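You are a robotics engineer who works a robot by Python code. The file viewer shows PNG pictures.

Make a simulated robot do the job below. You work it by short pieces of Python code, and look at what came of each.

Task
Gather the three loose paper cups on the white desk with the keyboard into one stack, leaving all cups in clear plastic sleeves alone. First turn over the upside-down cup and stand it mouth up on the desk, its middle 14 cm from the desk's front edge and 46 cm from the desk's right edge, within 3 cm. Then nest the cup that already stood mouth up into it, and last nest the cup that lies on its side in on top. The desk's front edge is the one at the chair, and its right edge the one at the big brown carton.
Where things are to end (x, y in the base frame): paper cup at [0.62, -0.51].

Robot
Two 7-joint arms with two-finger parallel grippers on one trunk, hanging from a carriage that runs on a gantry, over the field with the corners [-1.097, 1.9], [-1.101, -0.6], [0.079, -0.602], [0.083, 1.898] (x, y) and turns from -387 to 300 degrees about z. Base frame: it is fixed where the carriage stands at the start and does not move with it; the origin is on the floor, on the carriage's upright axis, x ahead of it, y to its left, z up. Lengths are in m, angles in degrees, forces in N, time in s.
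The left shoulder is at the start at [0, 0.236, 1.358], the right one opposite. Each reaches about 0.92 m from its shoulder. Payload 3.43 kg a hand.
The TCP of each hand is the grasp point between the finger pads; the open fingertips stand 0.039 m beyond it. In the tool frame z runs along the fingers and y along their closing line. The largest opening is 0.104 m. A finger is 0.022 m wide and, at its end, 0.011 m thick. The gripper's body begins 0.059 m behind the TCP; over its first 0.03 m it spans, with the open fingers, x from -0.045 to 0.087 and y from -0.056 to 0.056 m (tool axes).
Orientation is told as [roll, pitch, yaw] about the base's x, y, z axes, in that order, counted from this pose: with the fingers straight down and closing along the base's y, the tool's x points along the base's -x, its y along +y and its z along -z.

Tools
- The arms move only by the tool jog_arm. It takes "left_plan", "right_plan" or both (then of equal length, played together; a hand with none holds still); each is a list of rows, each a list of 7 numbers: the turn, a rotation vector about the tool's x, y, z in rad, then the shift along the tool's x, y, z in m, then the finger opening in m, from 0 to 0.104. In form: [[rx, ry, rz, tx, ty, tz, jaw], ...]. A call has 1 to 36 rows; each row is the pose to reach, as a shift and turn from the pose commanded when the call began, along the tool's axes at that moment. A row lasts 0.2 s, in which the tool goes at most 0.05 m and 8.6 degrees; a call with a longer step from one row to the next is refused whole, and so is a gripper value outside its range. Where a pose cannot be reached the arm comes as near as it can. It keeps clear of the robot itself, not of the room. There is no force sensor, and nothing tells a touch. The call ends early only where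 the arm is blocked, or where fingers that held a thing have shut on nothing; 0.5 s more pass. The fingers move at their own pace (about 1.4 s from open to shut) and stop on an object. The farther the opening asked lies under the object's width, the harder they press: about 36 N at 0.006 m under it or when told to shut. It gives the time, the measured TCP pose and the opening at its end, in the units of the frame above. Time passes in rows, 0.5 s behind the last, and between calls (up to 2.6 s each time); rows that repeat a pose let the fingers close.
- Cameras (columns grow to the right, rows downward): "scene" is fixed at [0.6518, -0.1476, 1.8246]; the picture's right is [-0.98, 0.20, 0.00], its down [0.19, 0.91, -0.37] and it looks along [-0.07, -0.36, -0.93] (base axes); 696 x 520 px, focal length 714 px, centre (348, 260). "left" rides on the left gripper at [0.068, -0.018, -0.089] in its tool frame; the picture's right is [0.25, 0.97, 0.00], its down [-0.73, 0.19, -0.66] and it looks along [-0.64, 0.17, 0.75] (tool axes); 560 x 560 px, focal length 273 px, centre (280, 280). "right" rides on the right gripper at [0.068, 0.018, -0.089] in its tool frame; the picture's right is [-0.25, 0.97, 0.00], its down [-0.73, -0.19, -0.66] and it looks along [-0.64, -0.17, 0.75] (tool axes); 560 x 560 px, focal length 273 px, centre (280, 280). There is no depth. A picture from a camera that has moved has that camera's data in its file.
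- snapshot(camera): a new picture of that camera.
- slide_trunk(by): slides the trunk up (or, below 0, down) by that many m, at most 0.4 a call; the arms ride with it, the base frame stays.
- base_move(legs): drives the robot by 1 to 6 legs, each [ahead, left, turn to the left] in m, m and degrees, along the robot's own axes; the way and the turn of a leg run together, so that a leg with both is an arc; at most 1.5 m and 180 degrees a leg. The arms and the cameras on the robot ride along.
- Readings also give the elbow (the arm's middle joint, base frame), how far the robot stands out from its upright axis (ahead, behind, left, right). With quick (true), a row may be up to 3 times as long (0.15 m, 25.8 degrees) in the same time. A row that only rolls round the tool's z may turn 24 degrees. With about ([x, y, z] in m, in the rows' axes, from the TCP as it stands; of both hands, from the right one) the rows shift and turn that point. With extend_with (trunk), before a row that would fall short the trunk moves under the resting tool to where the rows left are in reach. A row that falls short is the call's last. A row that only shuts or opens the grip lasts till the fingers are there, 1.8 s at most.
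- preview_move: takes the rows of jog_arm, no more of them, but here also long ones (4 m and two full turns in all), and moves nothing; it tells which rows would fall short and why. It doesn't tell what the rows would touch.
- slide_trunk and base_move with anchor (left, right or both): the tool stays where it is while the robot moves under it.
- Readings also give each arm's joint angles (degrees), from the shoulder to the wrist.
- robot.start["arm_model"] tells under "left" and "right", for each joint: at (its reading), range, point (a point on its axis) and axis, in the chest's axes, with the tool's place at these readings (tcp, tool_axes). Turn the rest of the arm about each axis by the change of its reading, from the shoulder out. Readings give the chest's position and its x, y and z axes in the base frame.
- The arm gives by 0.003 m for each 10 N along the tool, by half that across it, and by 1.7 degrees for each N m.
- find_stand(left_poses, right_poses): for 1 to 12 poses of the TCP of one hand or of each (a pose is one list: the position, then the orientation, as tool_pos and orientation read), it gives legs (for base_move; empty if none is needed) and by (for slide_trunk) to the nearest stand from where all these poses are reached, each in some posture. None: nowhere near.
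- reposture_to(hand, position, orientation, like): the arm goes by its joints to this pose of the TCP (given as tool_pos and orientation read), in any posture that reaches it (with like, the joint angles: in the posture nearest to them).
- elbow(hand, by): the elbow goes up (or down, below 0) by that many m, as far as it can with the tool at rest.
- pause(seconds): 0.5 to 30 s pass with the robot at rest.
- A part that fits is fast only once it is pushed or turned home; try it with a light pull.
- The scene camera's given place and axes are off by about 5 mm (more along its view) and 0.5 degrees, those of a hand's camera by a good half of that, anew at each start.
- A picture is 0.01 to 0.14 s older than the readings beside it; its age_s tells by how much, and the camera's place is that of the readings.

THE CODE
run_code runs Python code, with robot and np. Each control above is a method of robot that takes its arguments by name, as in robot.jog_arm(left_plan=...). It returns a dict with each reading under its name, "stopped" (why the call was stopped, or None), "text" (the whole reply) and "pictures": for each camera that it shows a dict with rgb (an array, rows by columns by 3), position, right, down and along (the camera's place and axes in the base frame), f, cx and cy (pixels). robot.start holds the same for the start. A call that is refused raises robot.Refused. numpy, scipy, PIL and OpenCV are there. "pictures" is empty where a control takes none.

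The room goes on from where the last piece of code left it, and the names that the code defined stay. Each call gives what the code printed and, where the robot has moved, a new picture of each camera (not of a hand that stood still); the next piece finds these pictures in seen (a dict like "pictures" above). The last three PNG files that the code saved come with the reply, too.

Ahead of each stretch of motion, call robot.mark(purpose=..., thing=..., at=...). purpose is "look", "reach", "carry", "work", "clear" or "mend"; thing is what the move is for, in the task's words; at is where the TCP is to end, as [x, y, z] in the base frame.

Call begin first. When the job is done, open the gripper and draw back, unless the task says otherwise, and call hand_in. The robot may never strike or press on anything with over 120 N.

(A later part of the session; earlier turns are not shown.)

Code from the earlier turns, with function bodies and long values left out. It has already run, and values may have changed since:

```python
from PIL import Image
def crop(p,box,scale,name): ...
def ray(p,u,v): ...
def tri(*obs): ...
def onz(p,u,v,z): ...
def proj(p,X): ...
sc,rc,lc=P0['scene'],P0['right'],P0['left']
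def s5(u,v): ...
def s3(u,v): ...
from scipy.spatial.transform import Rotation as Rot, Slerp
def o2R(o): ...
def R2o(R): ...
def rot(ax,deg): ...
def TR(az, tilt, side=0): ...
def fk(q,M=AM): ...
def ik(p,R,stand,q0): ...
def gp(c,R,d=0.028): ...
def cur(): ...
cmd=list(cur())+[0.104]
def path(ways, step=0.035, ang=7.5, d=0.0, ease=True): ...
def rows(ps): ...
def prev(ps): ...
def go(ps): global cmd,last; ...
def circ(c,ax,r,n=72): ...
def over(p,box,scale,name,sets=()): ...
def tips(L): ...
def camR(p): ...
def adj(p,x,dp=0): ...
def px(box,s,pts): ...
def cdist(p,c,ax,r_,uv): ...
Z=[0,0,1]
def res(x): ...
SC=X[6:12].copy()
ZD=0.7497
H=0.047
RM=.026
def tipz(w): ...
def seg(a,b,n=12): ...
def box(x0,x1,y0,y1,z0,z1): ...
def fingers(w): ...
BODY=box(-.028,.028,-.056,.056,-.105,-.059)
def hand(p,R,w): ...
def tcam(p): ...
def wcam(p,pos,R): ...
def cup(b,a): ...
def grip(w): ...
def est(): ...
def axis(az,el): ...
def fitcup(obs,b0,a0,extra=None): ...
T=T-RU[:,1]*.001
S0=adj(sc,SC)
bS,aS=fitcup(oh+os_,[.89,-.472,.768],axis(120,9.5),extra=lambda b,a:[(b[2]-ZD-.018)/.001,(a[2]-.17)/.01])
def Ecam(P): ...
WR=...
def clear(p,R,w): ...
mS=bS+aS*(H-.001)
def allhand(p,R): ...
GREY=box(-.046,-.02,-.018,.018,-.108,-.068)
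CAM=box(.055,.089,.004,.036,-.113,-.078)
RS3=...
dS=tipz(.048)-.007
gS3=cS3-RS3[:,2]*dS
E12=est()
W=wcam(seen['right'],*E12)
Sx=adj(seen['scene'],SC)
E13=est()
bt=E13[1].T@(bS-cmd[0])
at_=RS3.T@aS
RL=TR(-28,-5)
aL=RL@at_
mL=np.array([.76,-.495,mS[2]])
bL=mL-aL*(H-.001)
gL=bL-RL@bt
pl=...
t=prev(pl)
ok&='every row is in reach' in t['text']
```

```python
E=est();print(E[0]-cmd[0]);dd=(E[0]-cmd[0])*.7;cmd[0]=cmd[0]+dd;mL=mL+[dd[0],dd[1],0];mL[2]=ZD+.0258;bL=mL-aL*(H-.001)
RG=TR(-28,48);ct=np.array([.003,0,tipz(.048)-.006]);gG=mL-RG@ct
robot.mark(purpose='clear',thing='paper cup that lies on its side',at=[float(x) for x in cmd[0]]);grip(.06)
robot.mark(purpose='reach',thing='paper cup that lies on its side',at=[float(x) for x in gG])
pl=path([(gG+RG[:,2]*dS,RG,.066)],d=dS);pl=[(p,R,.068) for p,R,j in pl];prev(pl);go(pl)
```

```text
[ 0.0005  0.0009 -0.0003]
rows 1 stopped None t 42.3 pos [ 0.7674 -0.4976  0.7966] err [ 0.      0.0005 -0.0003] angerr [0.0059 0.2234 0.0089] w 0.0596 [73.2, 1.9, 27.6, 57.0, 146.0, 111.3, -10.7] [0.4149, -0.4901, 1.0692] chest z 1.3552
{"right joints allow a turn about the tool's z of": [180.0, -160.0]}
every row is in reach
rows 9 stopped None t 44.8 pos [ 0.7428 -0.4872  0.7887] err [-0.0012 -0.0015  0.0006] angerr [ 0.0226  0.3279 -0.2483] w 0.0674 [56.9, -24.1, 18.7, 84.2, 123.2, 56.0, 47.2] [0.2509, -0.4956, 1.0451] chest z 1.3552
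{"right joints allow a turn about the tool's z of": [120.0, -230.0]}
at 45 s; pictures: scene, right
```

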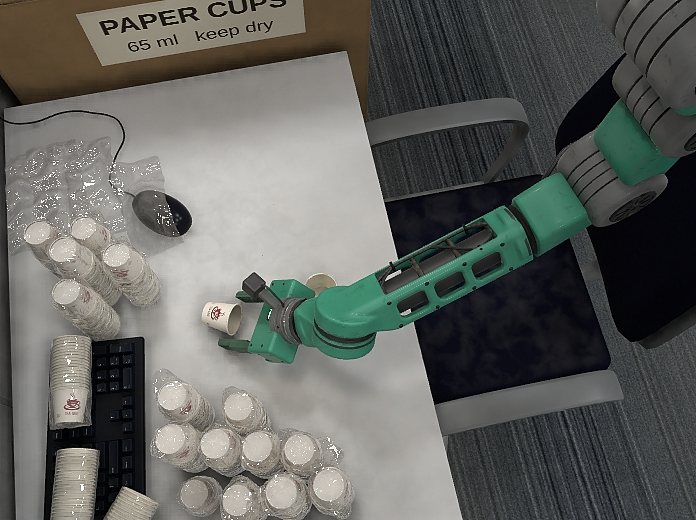

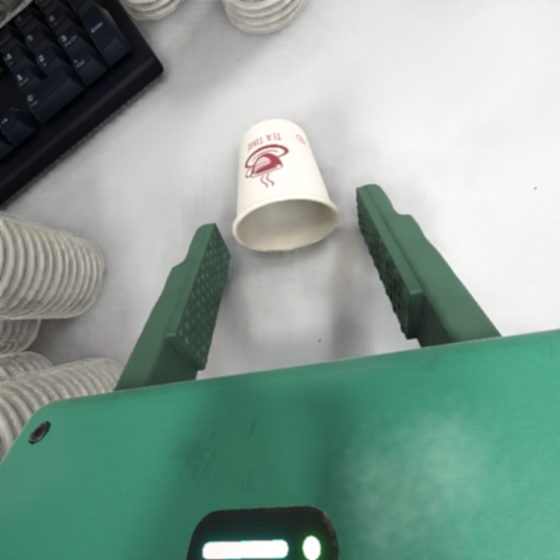

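```python
P14=dict(seen);E14=est();print(E14[0]-cmd[0])
W=wcam(seen['right'],*E14);Sx=adj(seen['scene'],SC)
over(W,(195,100,385,280),6,'a.png',[(cup(bL,aL),'red')])
over(Sx,(180,270,280,365),10,'b.png',[(cup(bL,aL),'red'),(fingers(.0674)@E14[1].T+E14[0],'blue')])
```

```text
[-0.0012 -0.0013  0.0008]
at 45 s; pictures: a.png, b.png
```

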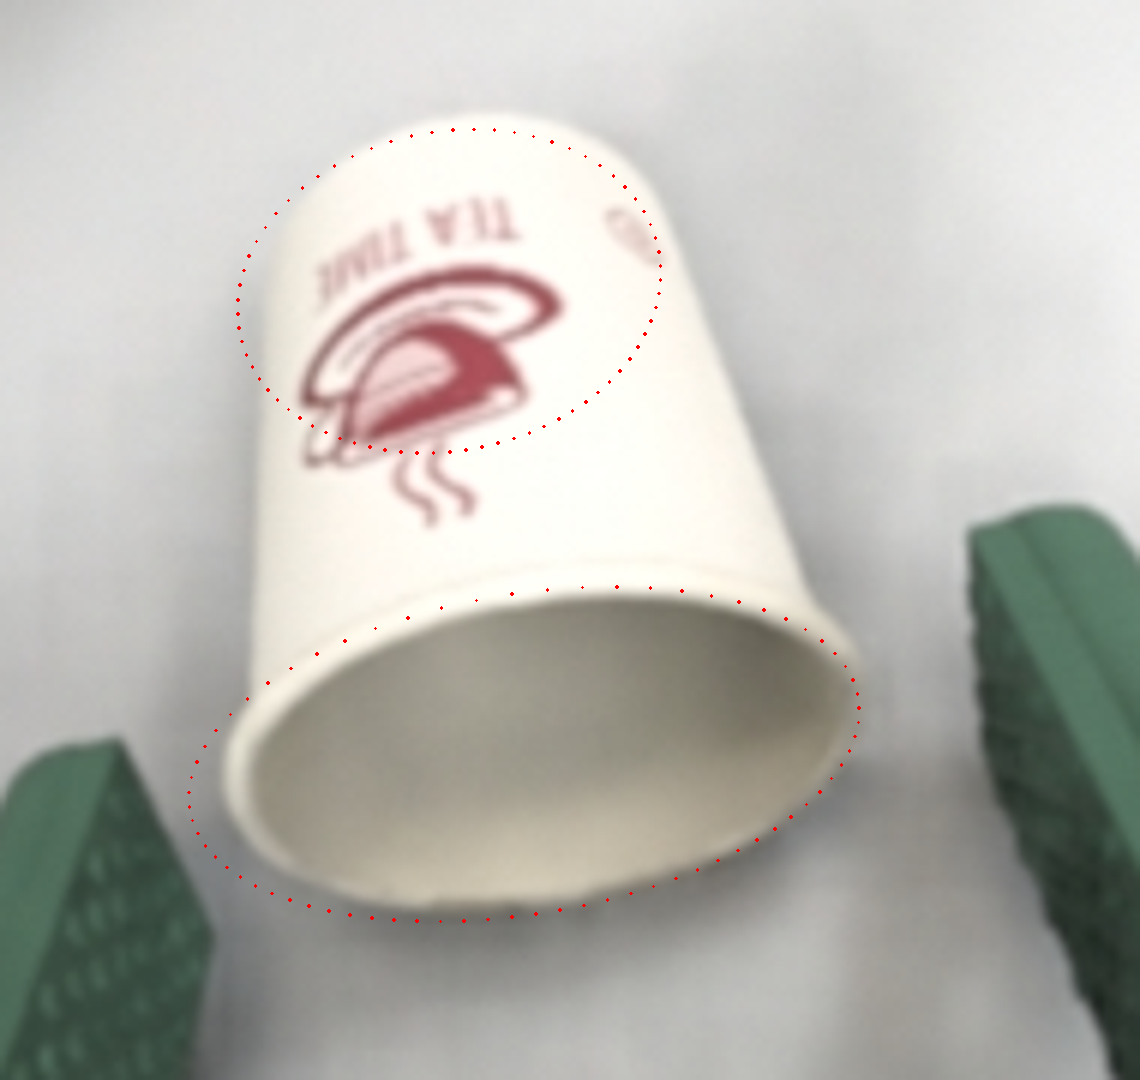

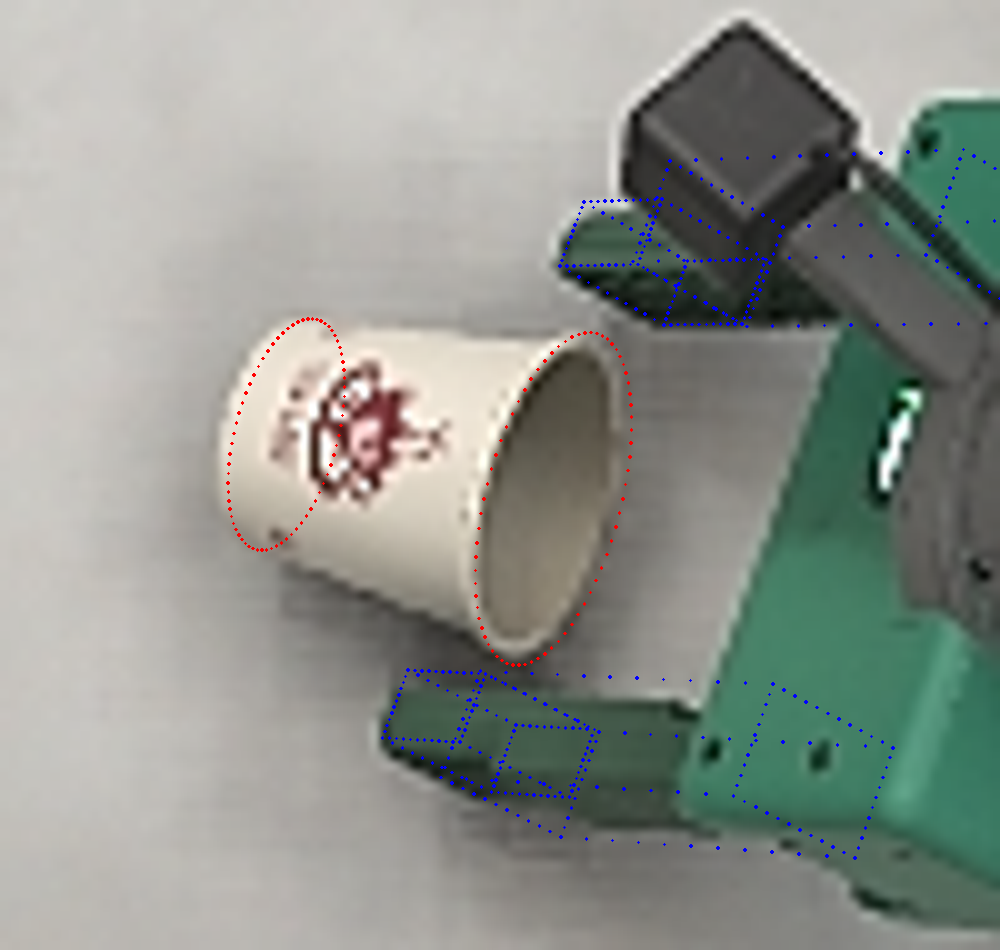

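```python
oh=[(W,'b',px((195,100),6,[(272,255),(320,178),(400,128),(500,110),(590,132),(655,190)])),(W,'m',px((195,100),6,[(222,785),(250,850),(350,900),(500,912),(680,878),(800,800),(860,680)])),(W,'i',px((195,100),6,[(300,690),(430,622),(600,594),(760,620)]))]
os_=[(Sx,'b',px((180,270),10,[(217,480),(228,395),(265,338),(305,320)])),(Sx,'m',px((180,270),10,[(580,332),(622,410),(605,530),(560,625),(510,660)]))]
b,a=fitcup(oh+os_,bL,aL)
cmd[0]=E14[0];m=b+a*(H-.0012);print(RG.T@(m-cmd[0]),ct);gG=m-RG@ct
go([(gG,RG,.06),(gG,RG,.048)])
bt=RG.T@(b-gG);at_=RG.T@a;print(bt,at_)
RN=TR(-20,-32);v=np.cross(RN@at_,Z);RN=Rot.from_rotvec(v).as_matrix()@RN;print(RN@at_)
gN=T+[0,0,.005]-RN@bt;c0=gG+RG[:,2]*dS;cN=gN+RN[:,2]*dS
pl=path([(c0+[-.005,-.001,.032],TR(-27,38),.048),((.69,-.504,cN[2]+.06),TR(-23,-5),.048),(cN+[0,0,.058],RN,.048)],d=dS,step=.025)
for p,R,j in pl:
    Q=np.vstack([cup(p+R@bt,R@at_),np.vstack([fingers(j),BODY,GREY,CAM,WR])@R.T+p]);print(np.hypot(np.maximum(np.linalg.norm(Q[:,:2]-T[:2],axis=1)-RM,0),np.maximum(Q[:,2]-ZD-.053,0)).min().round(3),clear(p,R,j)['cam'],end=';')
prev(pl)
```

```text
b [ 0.8006 -0.5178  0.7663] a [-0.8636  0.4708  0.1803] az 151.40444919207852 el 10.38811398222381 rms 0.9627412310811246
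[ 0.003  -0.0004  0.0248] [0.003  0.     0.0222]
rows 2 stopped None t 45.7 pos [ 0.7453 -0.4864  0.7878] err [0.0005 0.0012 0.0007] angerr [-0.072   0.1509  0.3515] w 0.0478 [57.3, -23.8, 18.6, 83.8, 123.7, 55.2, 46.8] [0.2547, -0.4983, 1.0422] chest z 1.3552
{"right joints allow a turn about the tool's z of": [120.0, -230.0]}
[0.027  0.0005 0.0612] [-0.5241 -0.0102 -0.8516]
[0. 0. 1.]
0.027 (0.113, 3);0.055 (0.117, 3);0.069 (0.125, 3);0.071 (0.124, 0);0.067 (0.121, 0);0.06 (0.118, 0);0.055 (0.114, 0);0.042 (0.109, 0);0.021 (0.108, 0);0.009 (0.112, 0);0.01 (0.114, 0);0.01 (0.117, 0);every row is in reach
at 46 s; pictures: scene, right
```

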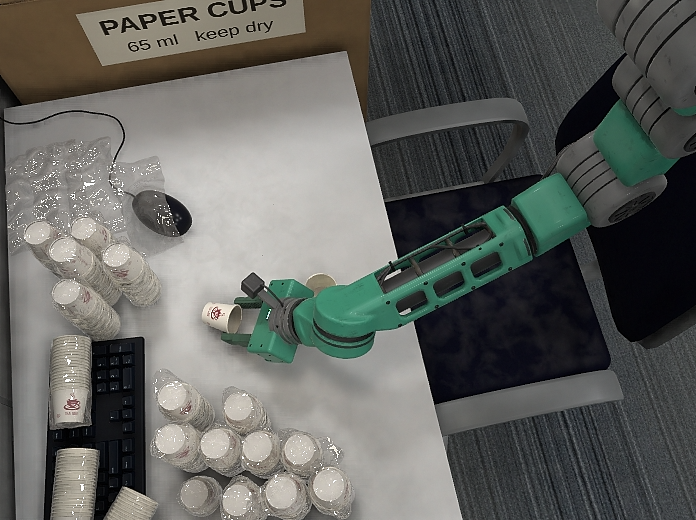

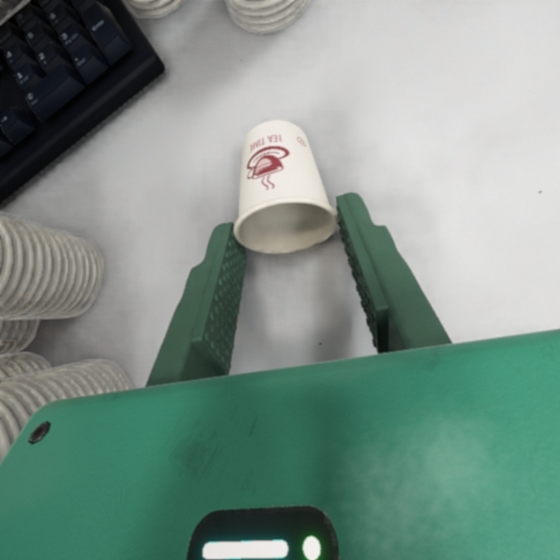

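```python
P15=dict(seen)
over(tcam(seen['right']),(195,100,385,280),6,'a.png',[(cup(bt,at_),'red'),(fingers(.048),'blue')])
```

```text
at 46 s; pictures: a.png
```

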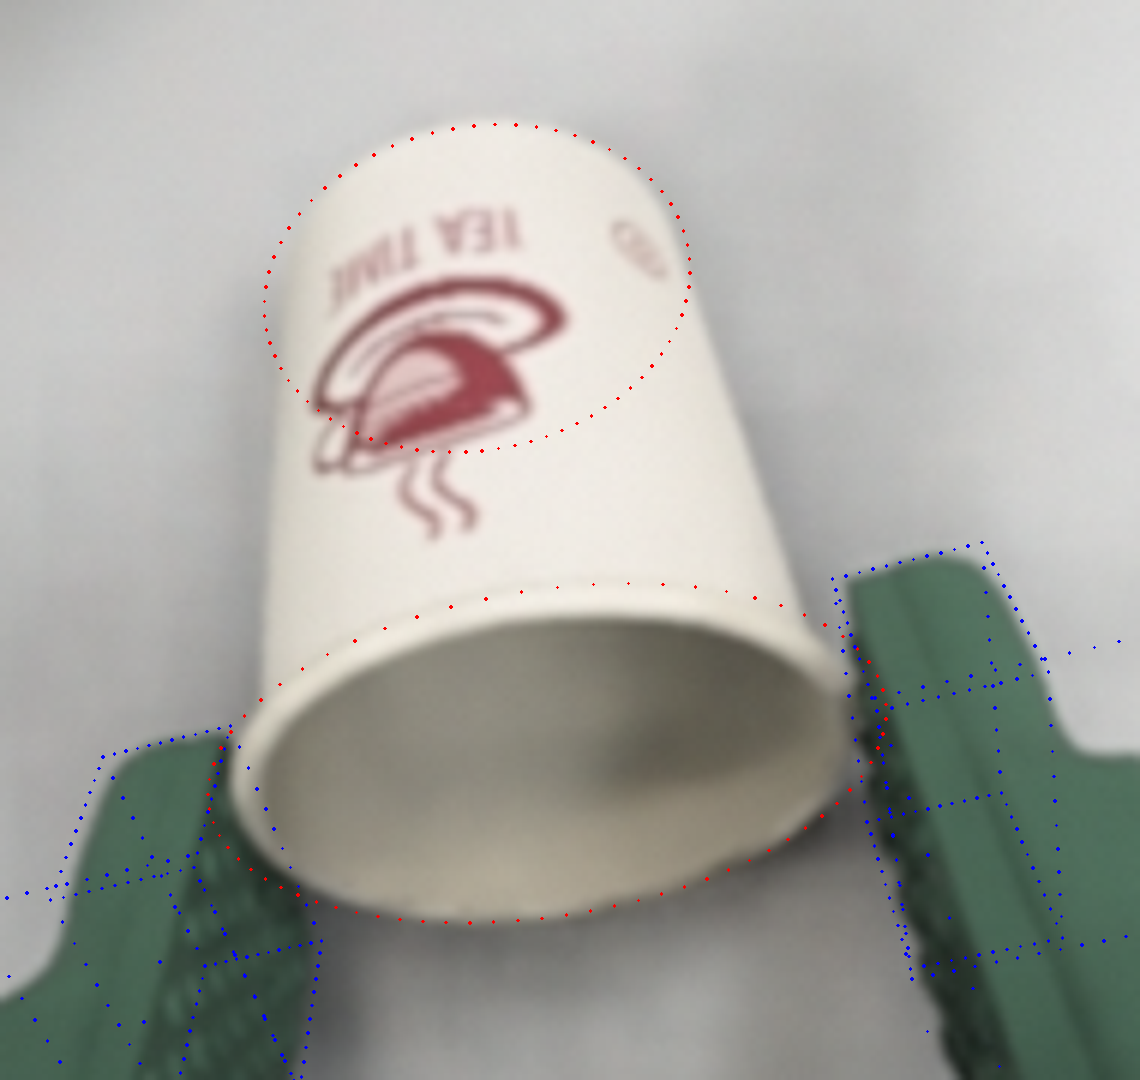

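```python
robot.mark(purpose='carry',thing='paper cup that lies on its side',at=[float(x) for x in gN]);go(pl)
```

```text
rows 12 stopped None t 48.6 pos [ 0.6315 -0.5118  0.8802] err [0.     0.0014 0.0013] angerr [ 0.074   0.1758 -0.1689] w 0.0478 [79.4, -24.0, 67.5, 43.9, 112.1, 165.1, -62.2] [0.3673, -0.498, 1.1154] chest z 1.3552
{"right joints allow a turn about the tool's z of": [230.0, -130.0]}
at 49 s; pictures: scene, right
```

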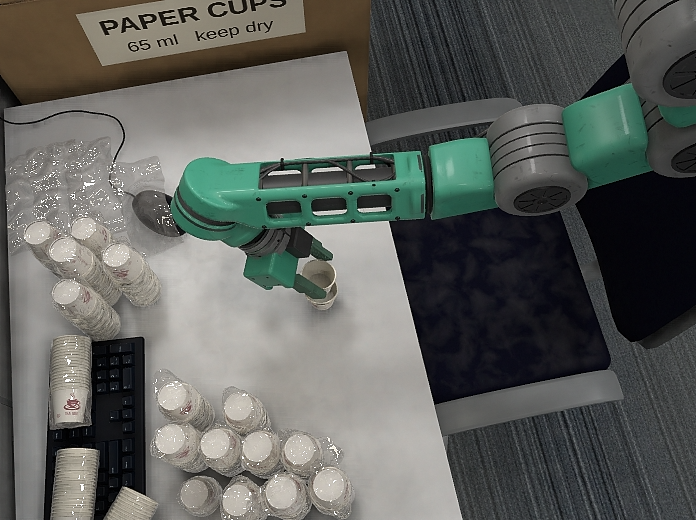

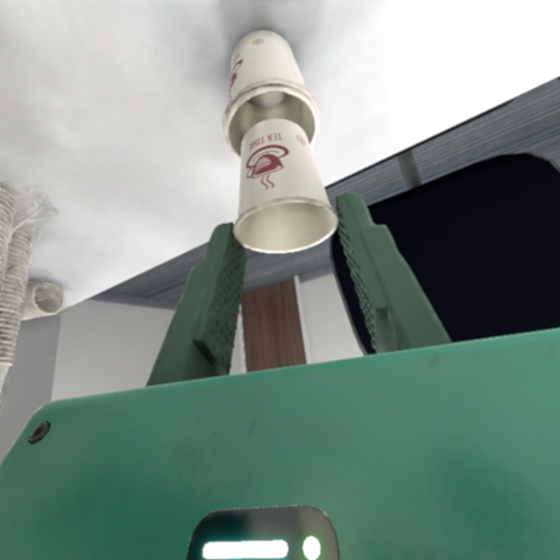

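```python
P16=dict(seen);E16=est();print(E16[0]-cmd[0])
W=wcam(seen['right'],*E16);Sx=adj(seen['scene'],SC)
hb,ha=E16[0]+E16[1]@bt,E16[1]@at_;print(hb-T,ha)
sets=[(cup(hb,ha),'red'),(cup(T,Z),'blue'),(circ(T+[0,0,H+.004],Z,RM),'lime')]
over(W,(190,20,370,270),5,'a.png',sets)
over(Sx,(285,245,355,320),12,'b.png',sets)
```

```text
[0.0002 0.0015 0.0007]
[0.0001 0.0015 0.0637] [ 0.0016 -0.0005  1.    ]
at 49 s; pictures: a.png, b.png
```

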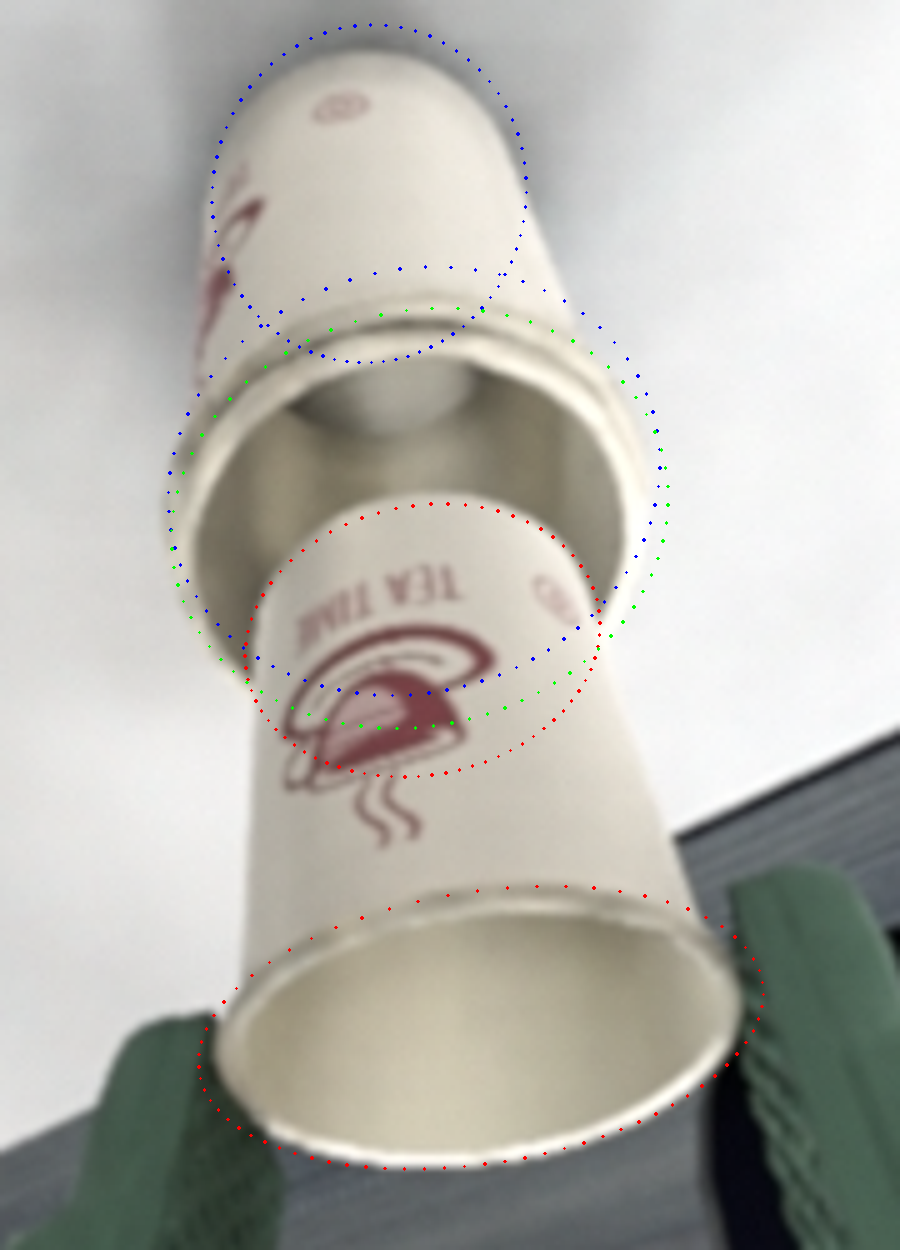

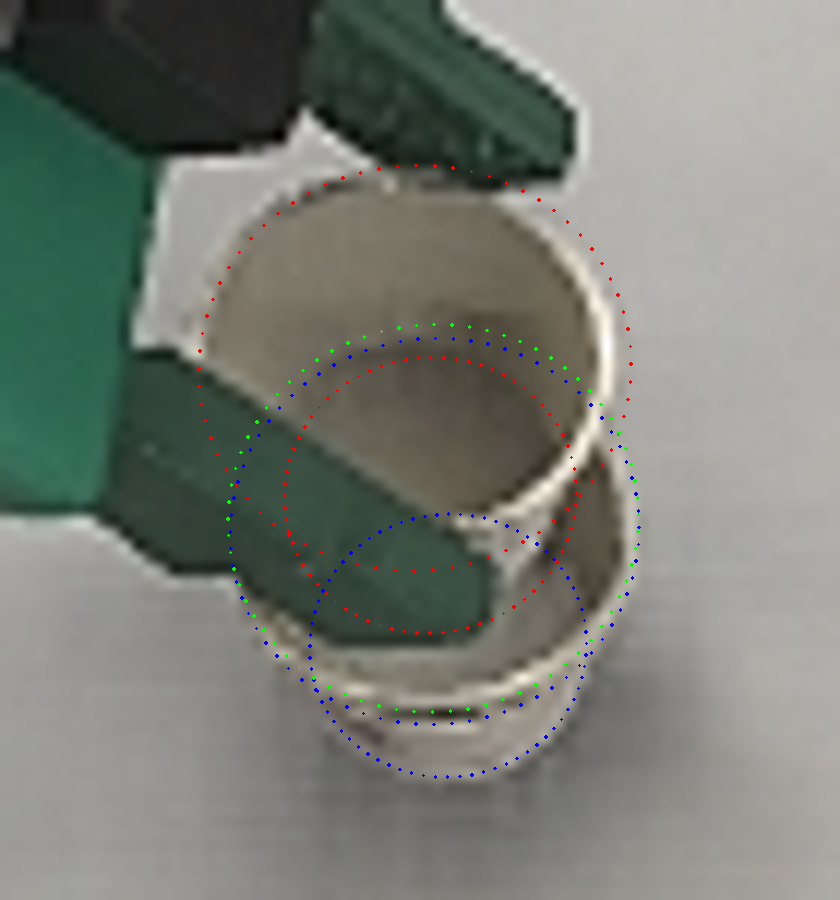

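```python
cmd[0]=E16[0]
g=gN+[-.002,.0015,0];low=(fingers(.048)@RN.T)[:,2].min();g[2]=ZD+H+.005+.0015-low;print((g+RN@bt)-T)
go(path([(g+[0,0,.036],RN,.048),(g,RN,.048)],step=.011))
```

```text
[-0.002   0.0015  0.0174]
rows 6 stopped None t 50.2 pos [ 0.632  -0.5131  0.8319] err [ 0.0025 -0.0014 -0.0014] angerr [-0.0061  0.2045 -0.1164] w 0.0478 [79.2, -20.3, 62.3, 39.6, 127.3, 147.6, -47.4] [0.3704, -0.5003, 1.1098] chest z 1.3531
{"right joints allow a turn about the tool's z of": [230.0, -130.0]}
at 50 s; pictures: scene, right
```

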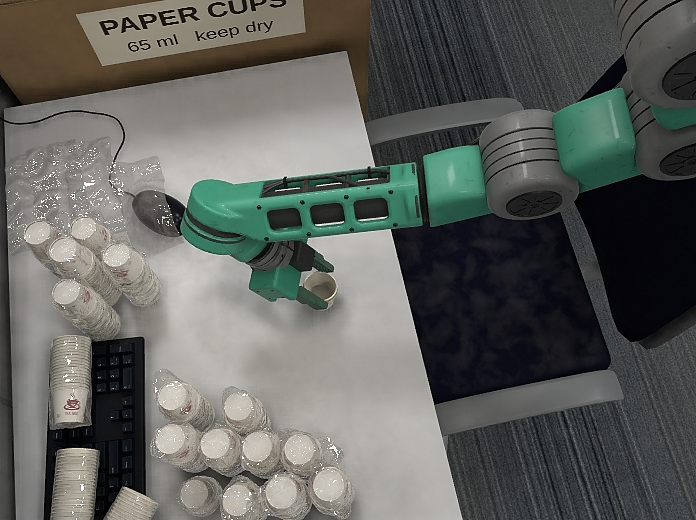

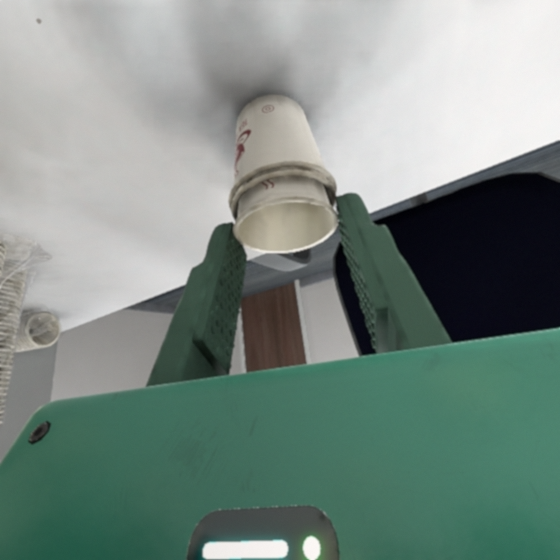

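```python
robot.mark(purpose='clear',thing='paper cup that lies on its side',at=[float(x) for x in cmd[0]]);grip(.066)
s=robot.snapshot(camera='right')['pictures']['right']
over(s,(195,80,385,270),6,'a.png')
```

```text
rows 1 stopped None t 51.2 pos [ 0.6304 -0.5125  0.8311] err [ 0.0009 -0.0008 -0.0022] angerr [ 0.0402  0.0817 -0.0689] w 0.0659 [79.2, -20.4, 62.3, 39.6, 127.2, 147.5, -47.5] [0.3704, -0.5003, 1.1098] chest z 1.3531
{"right joints allow a turn about the tool's z of": [230.0, -130.0]}
at 51 s; pictures: scene, right, a.png
```

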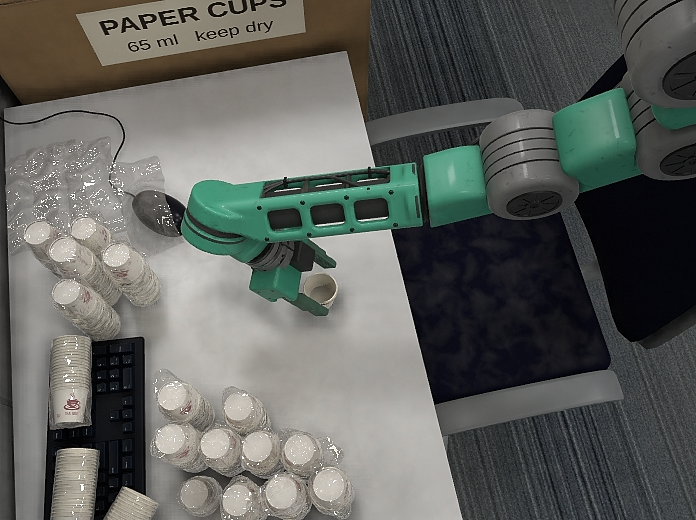

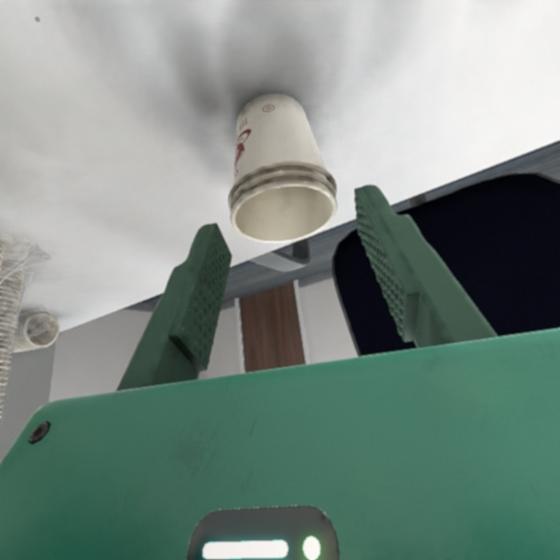

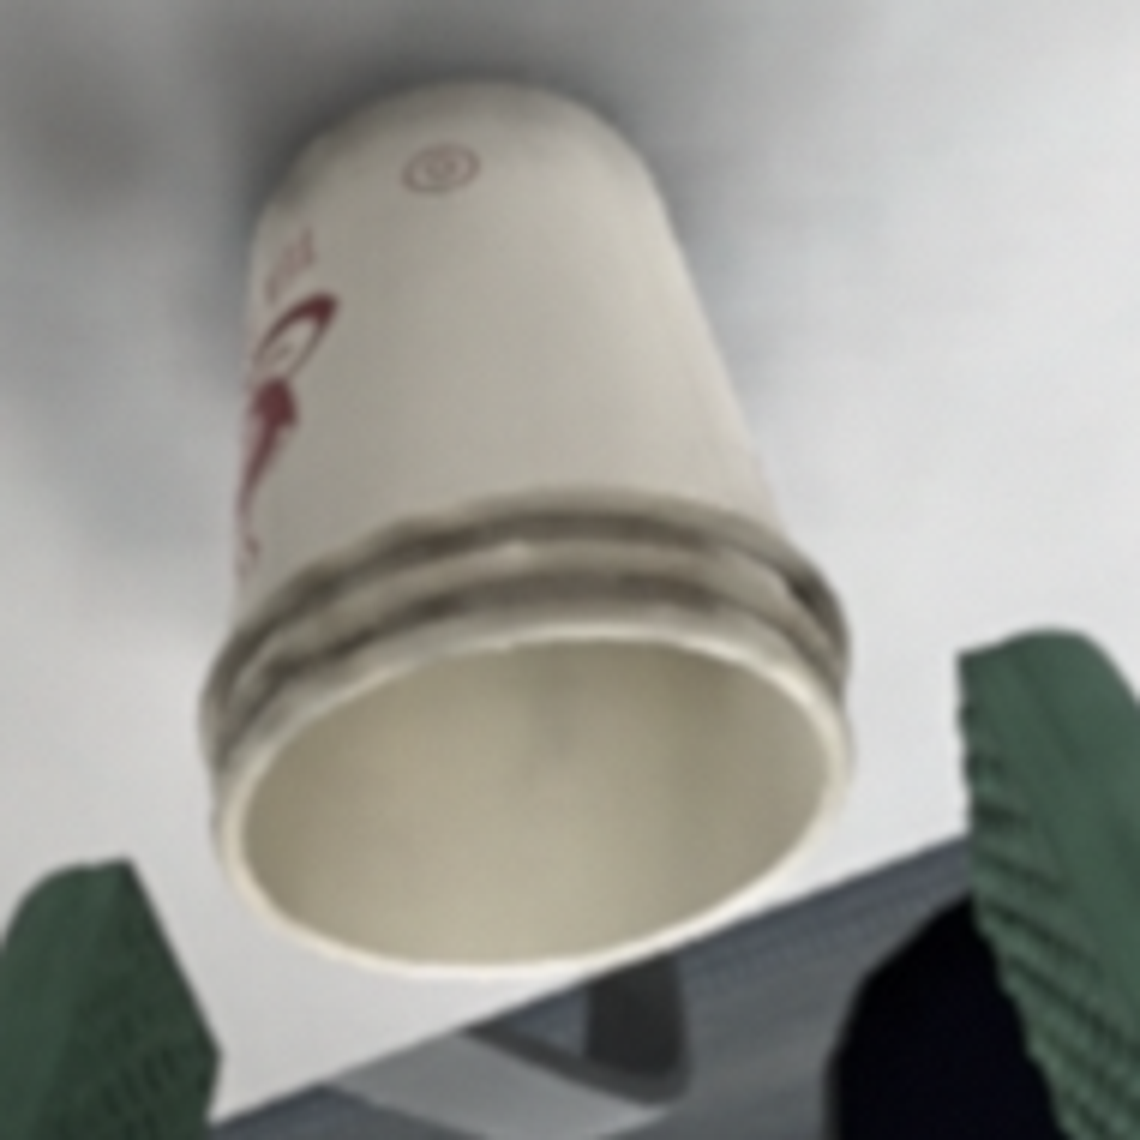

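```python
e=np.array([.62,-.55,.97])
pl=path([(cmd[0]+[.004,-.004,.04],TR(-20,-24),.075),(e,TR(-20,0),.1)]);t=prev(pl)
if 'every row is in reach' in t['text']:
    robot.mark(purpose='clear',thing='stack of paper cups',at=[float(x) for x in e]);go(pl)
s=robot.snapshot(camera='scene')['pictures']['scene']
A=np.asarray(sc['rgb'],float);B=np.asarray(s['rgb'],float);B*=A[300:,:150].mean()/B[300:,:150].mean()
Image.fromarray(np.clip(np.abs(A-B)*3,0,255).astype(np.uint8)).resize((1044,780)).save('a.png')
c=onz(adj(s,SC),321,287,ZD+.055);fr=[onz(S0,346.8,51,ZD),onz(S0,457,519,ZD)]
print(c,'from front',c[0]-np.interp(c[1],[fr[0][1],fr[1][1]],[fr[0][0],fr[1][0]]),'from right',c[1]-fr[0][1])
```

```text
every row is in reach
rows 6 stopped None t 52.9 pos [ 0.6204 -0.5504  0.9694] err [ 0.0004 -0.0004 -0.0006] angerr [0.0682 0.188  0.1   ] w 0.1004 [81.9, -53.2, 72.9, 86.1, 130.1, 134.4, -41.1] [0.2567, -0.4773, 1.1176] chest z 1.3531
{"right joints allow a turn about the tool's z of": [230.0, -130.0]}
[ 0.623  -0.5102  0.8047] from front 0.12878365896935112 from right 0.46059195685056864
at 53 s; pictures: scene, right, a.png
```

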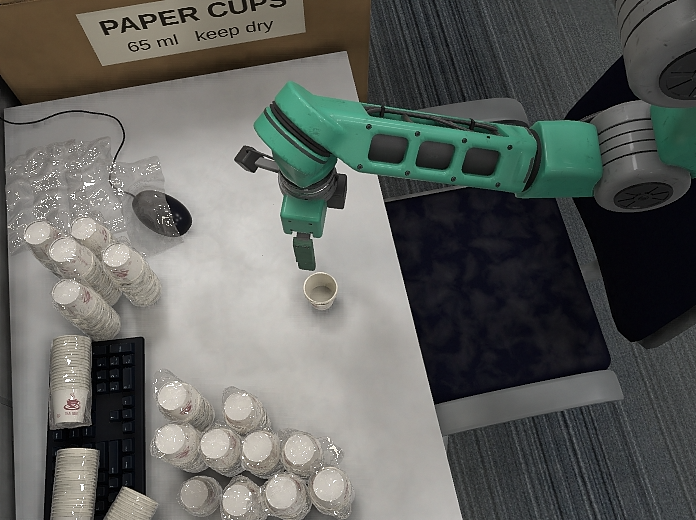

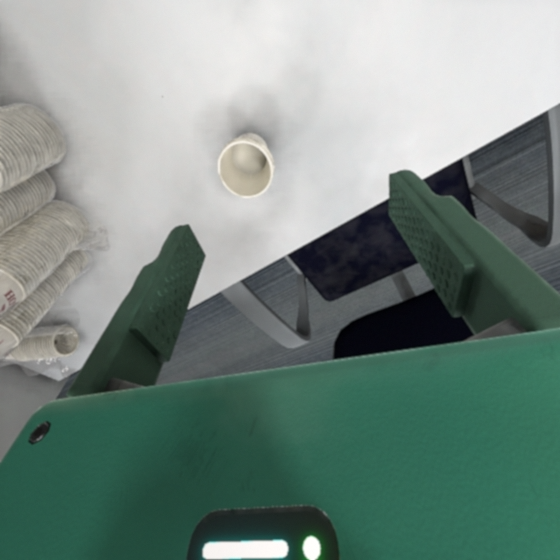

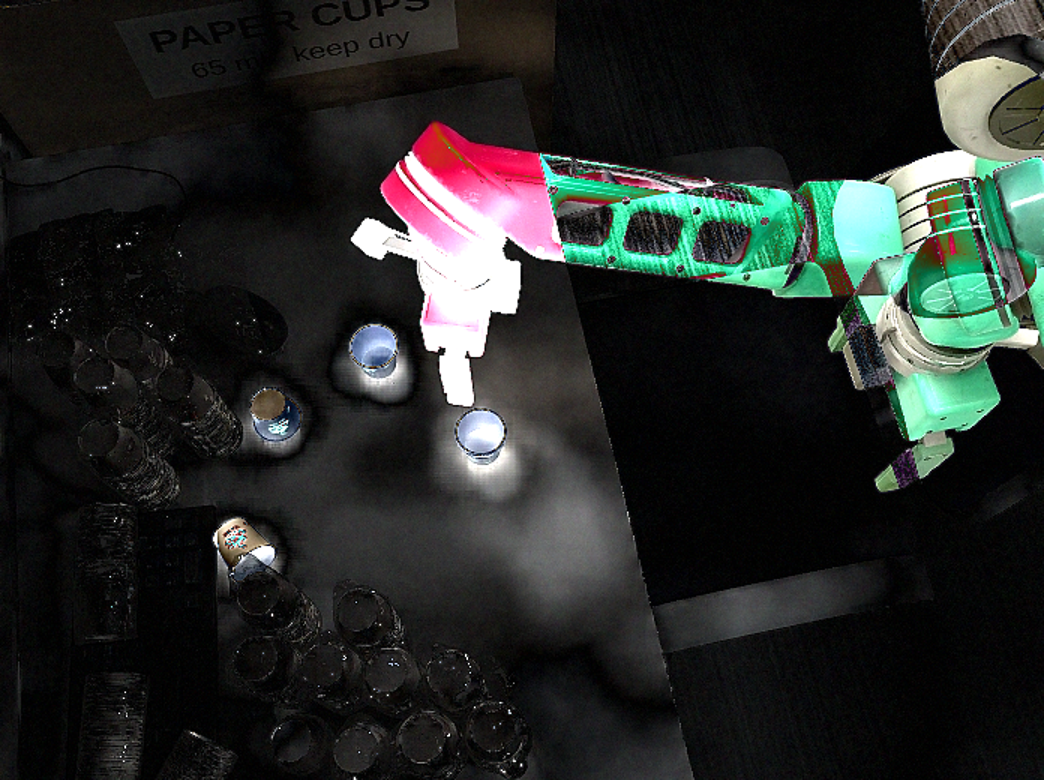

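Request:
hand_in()

```text
Handed in.
```

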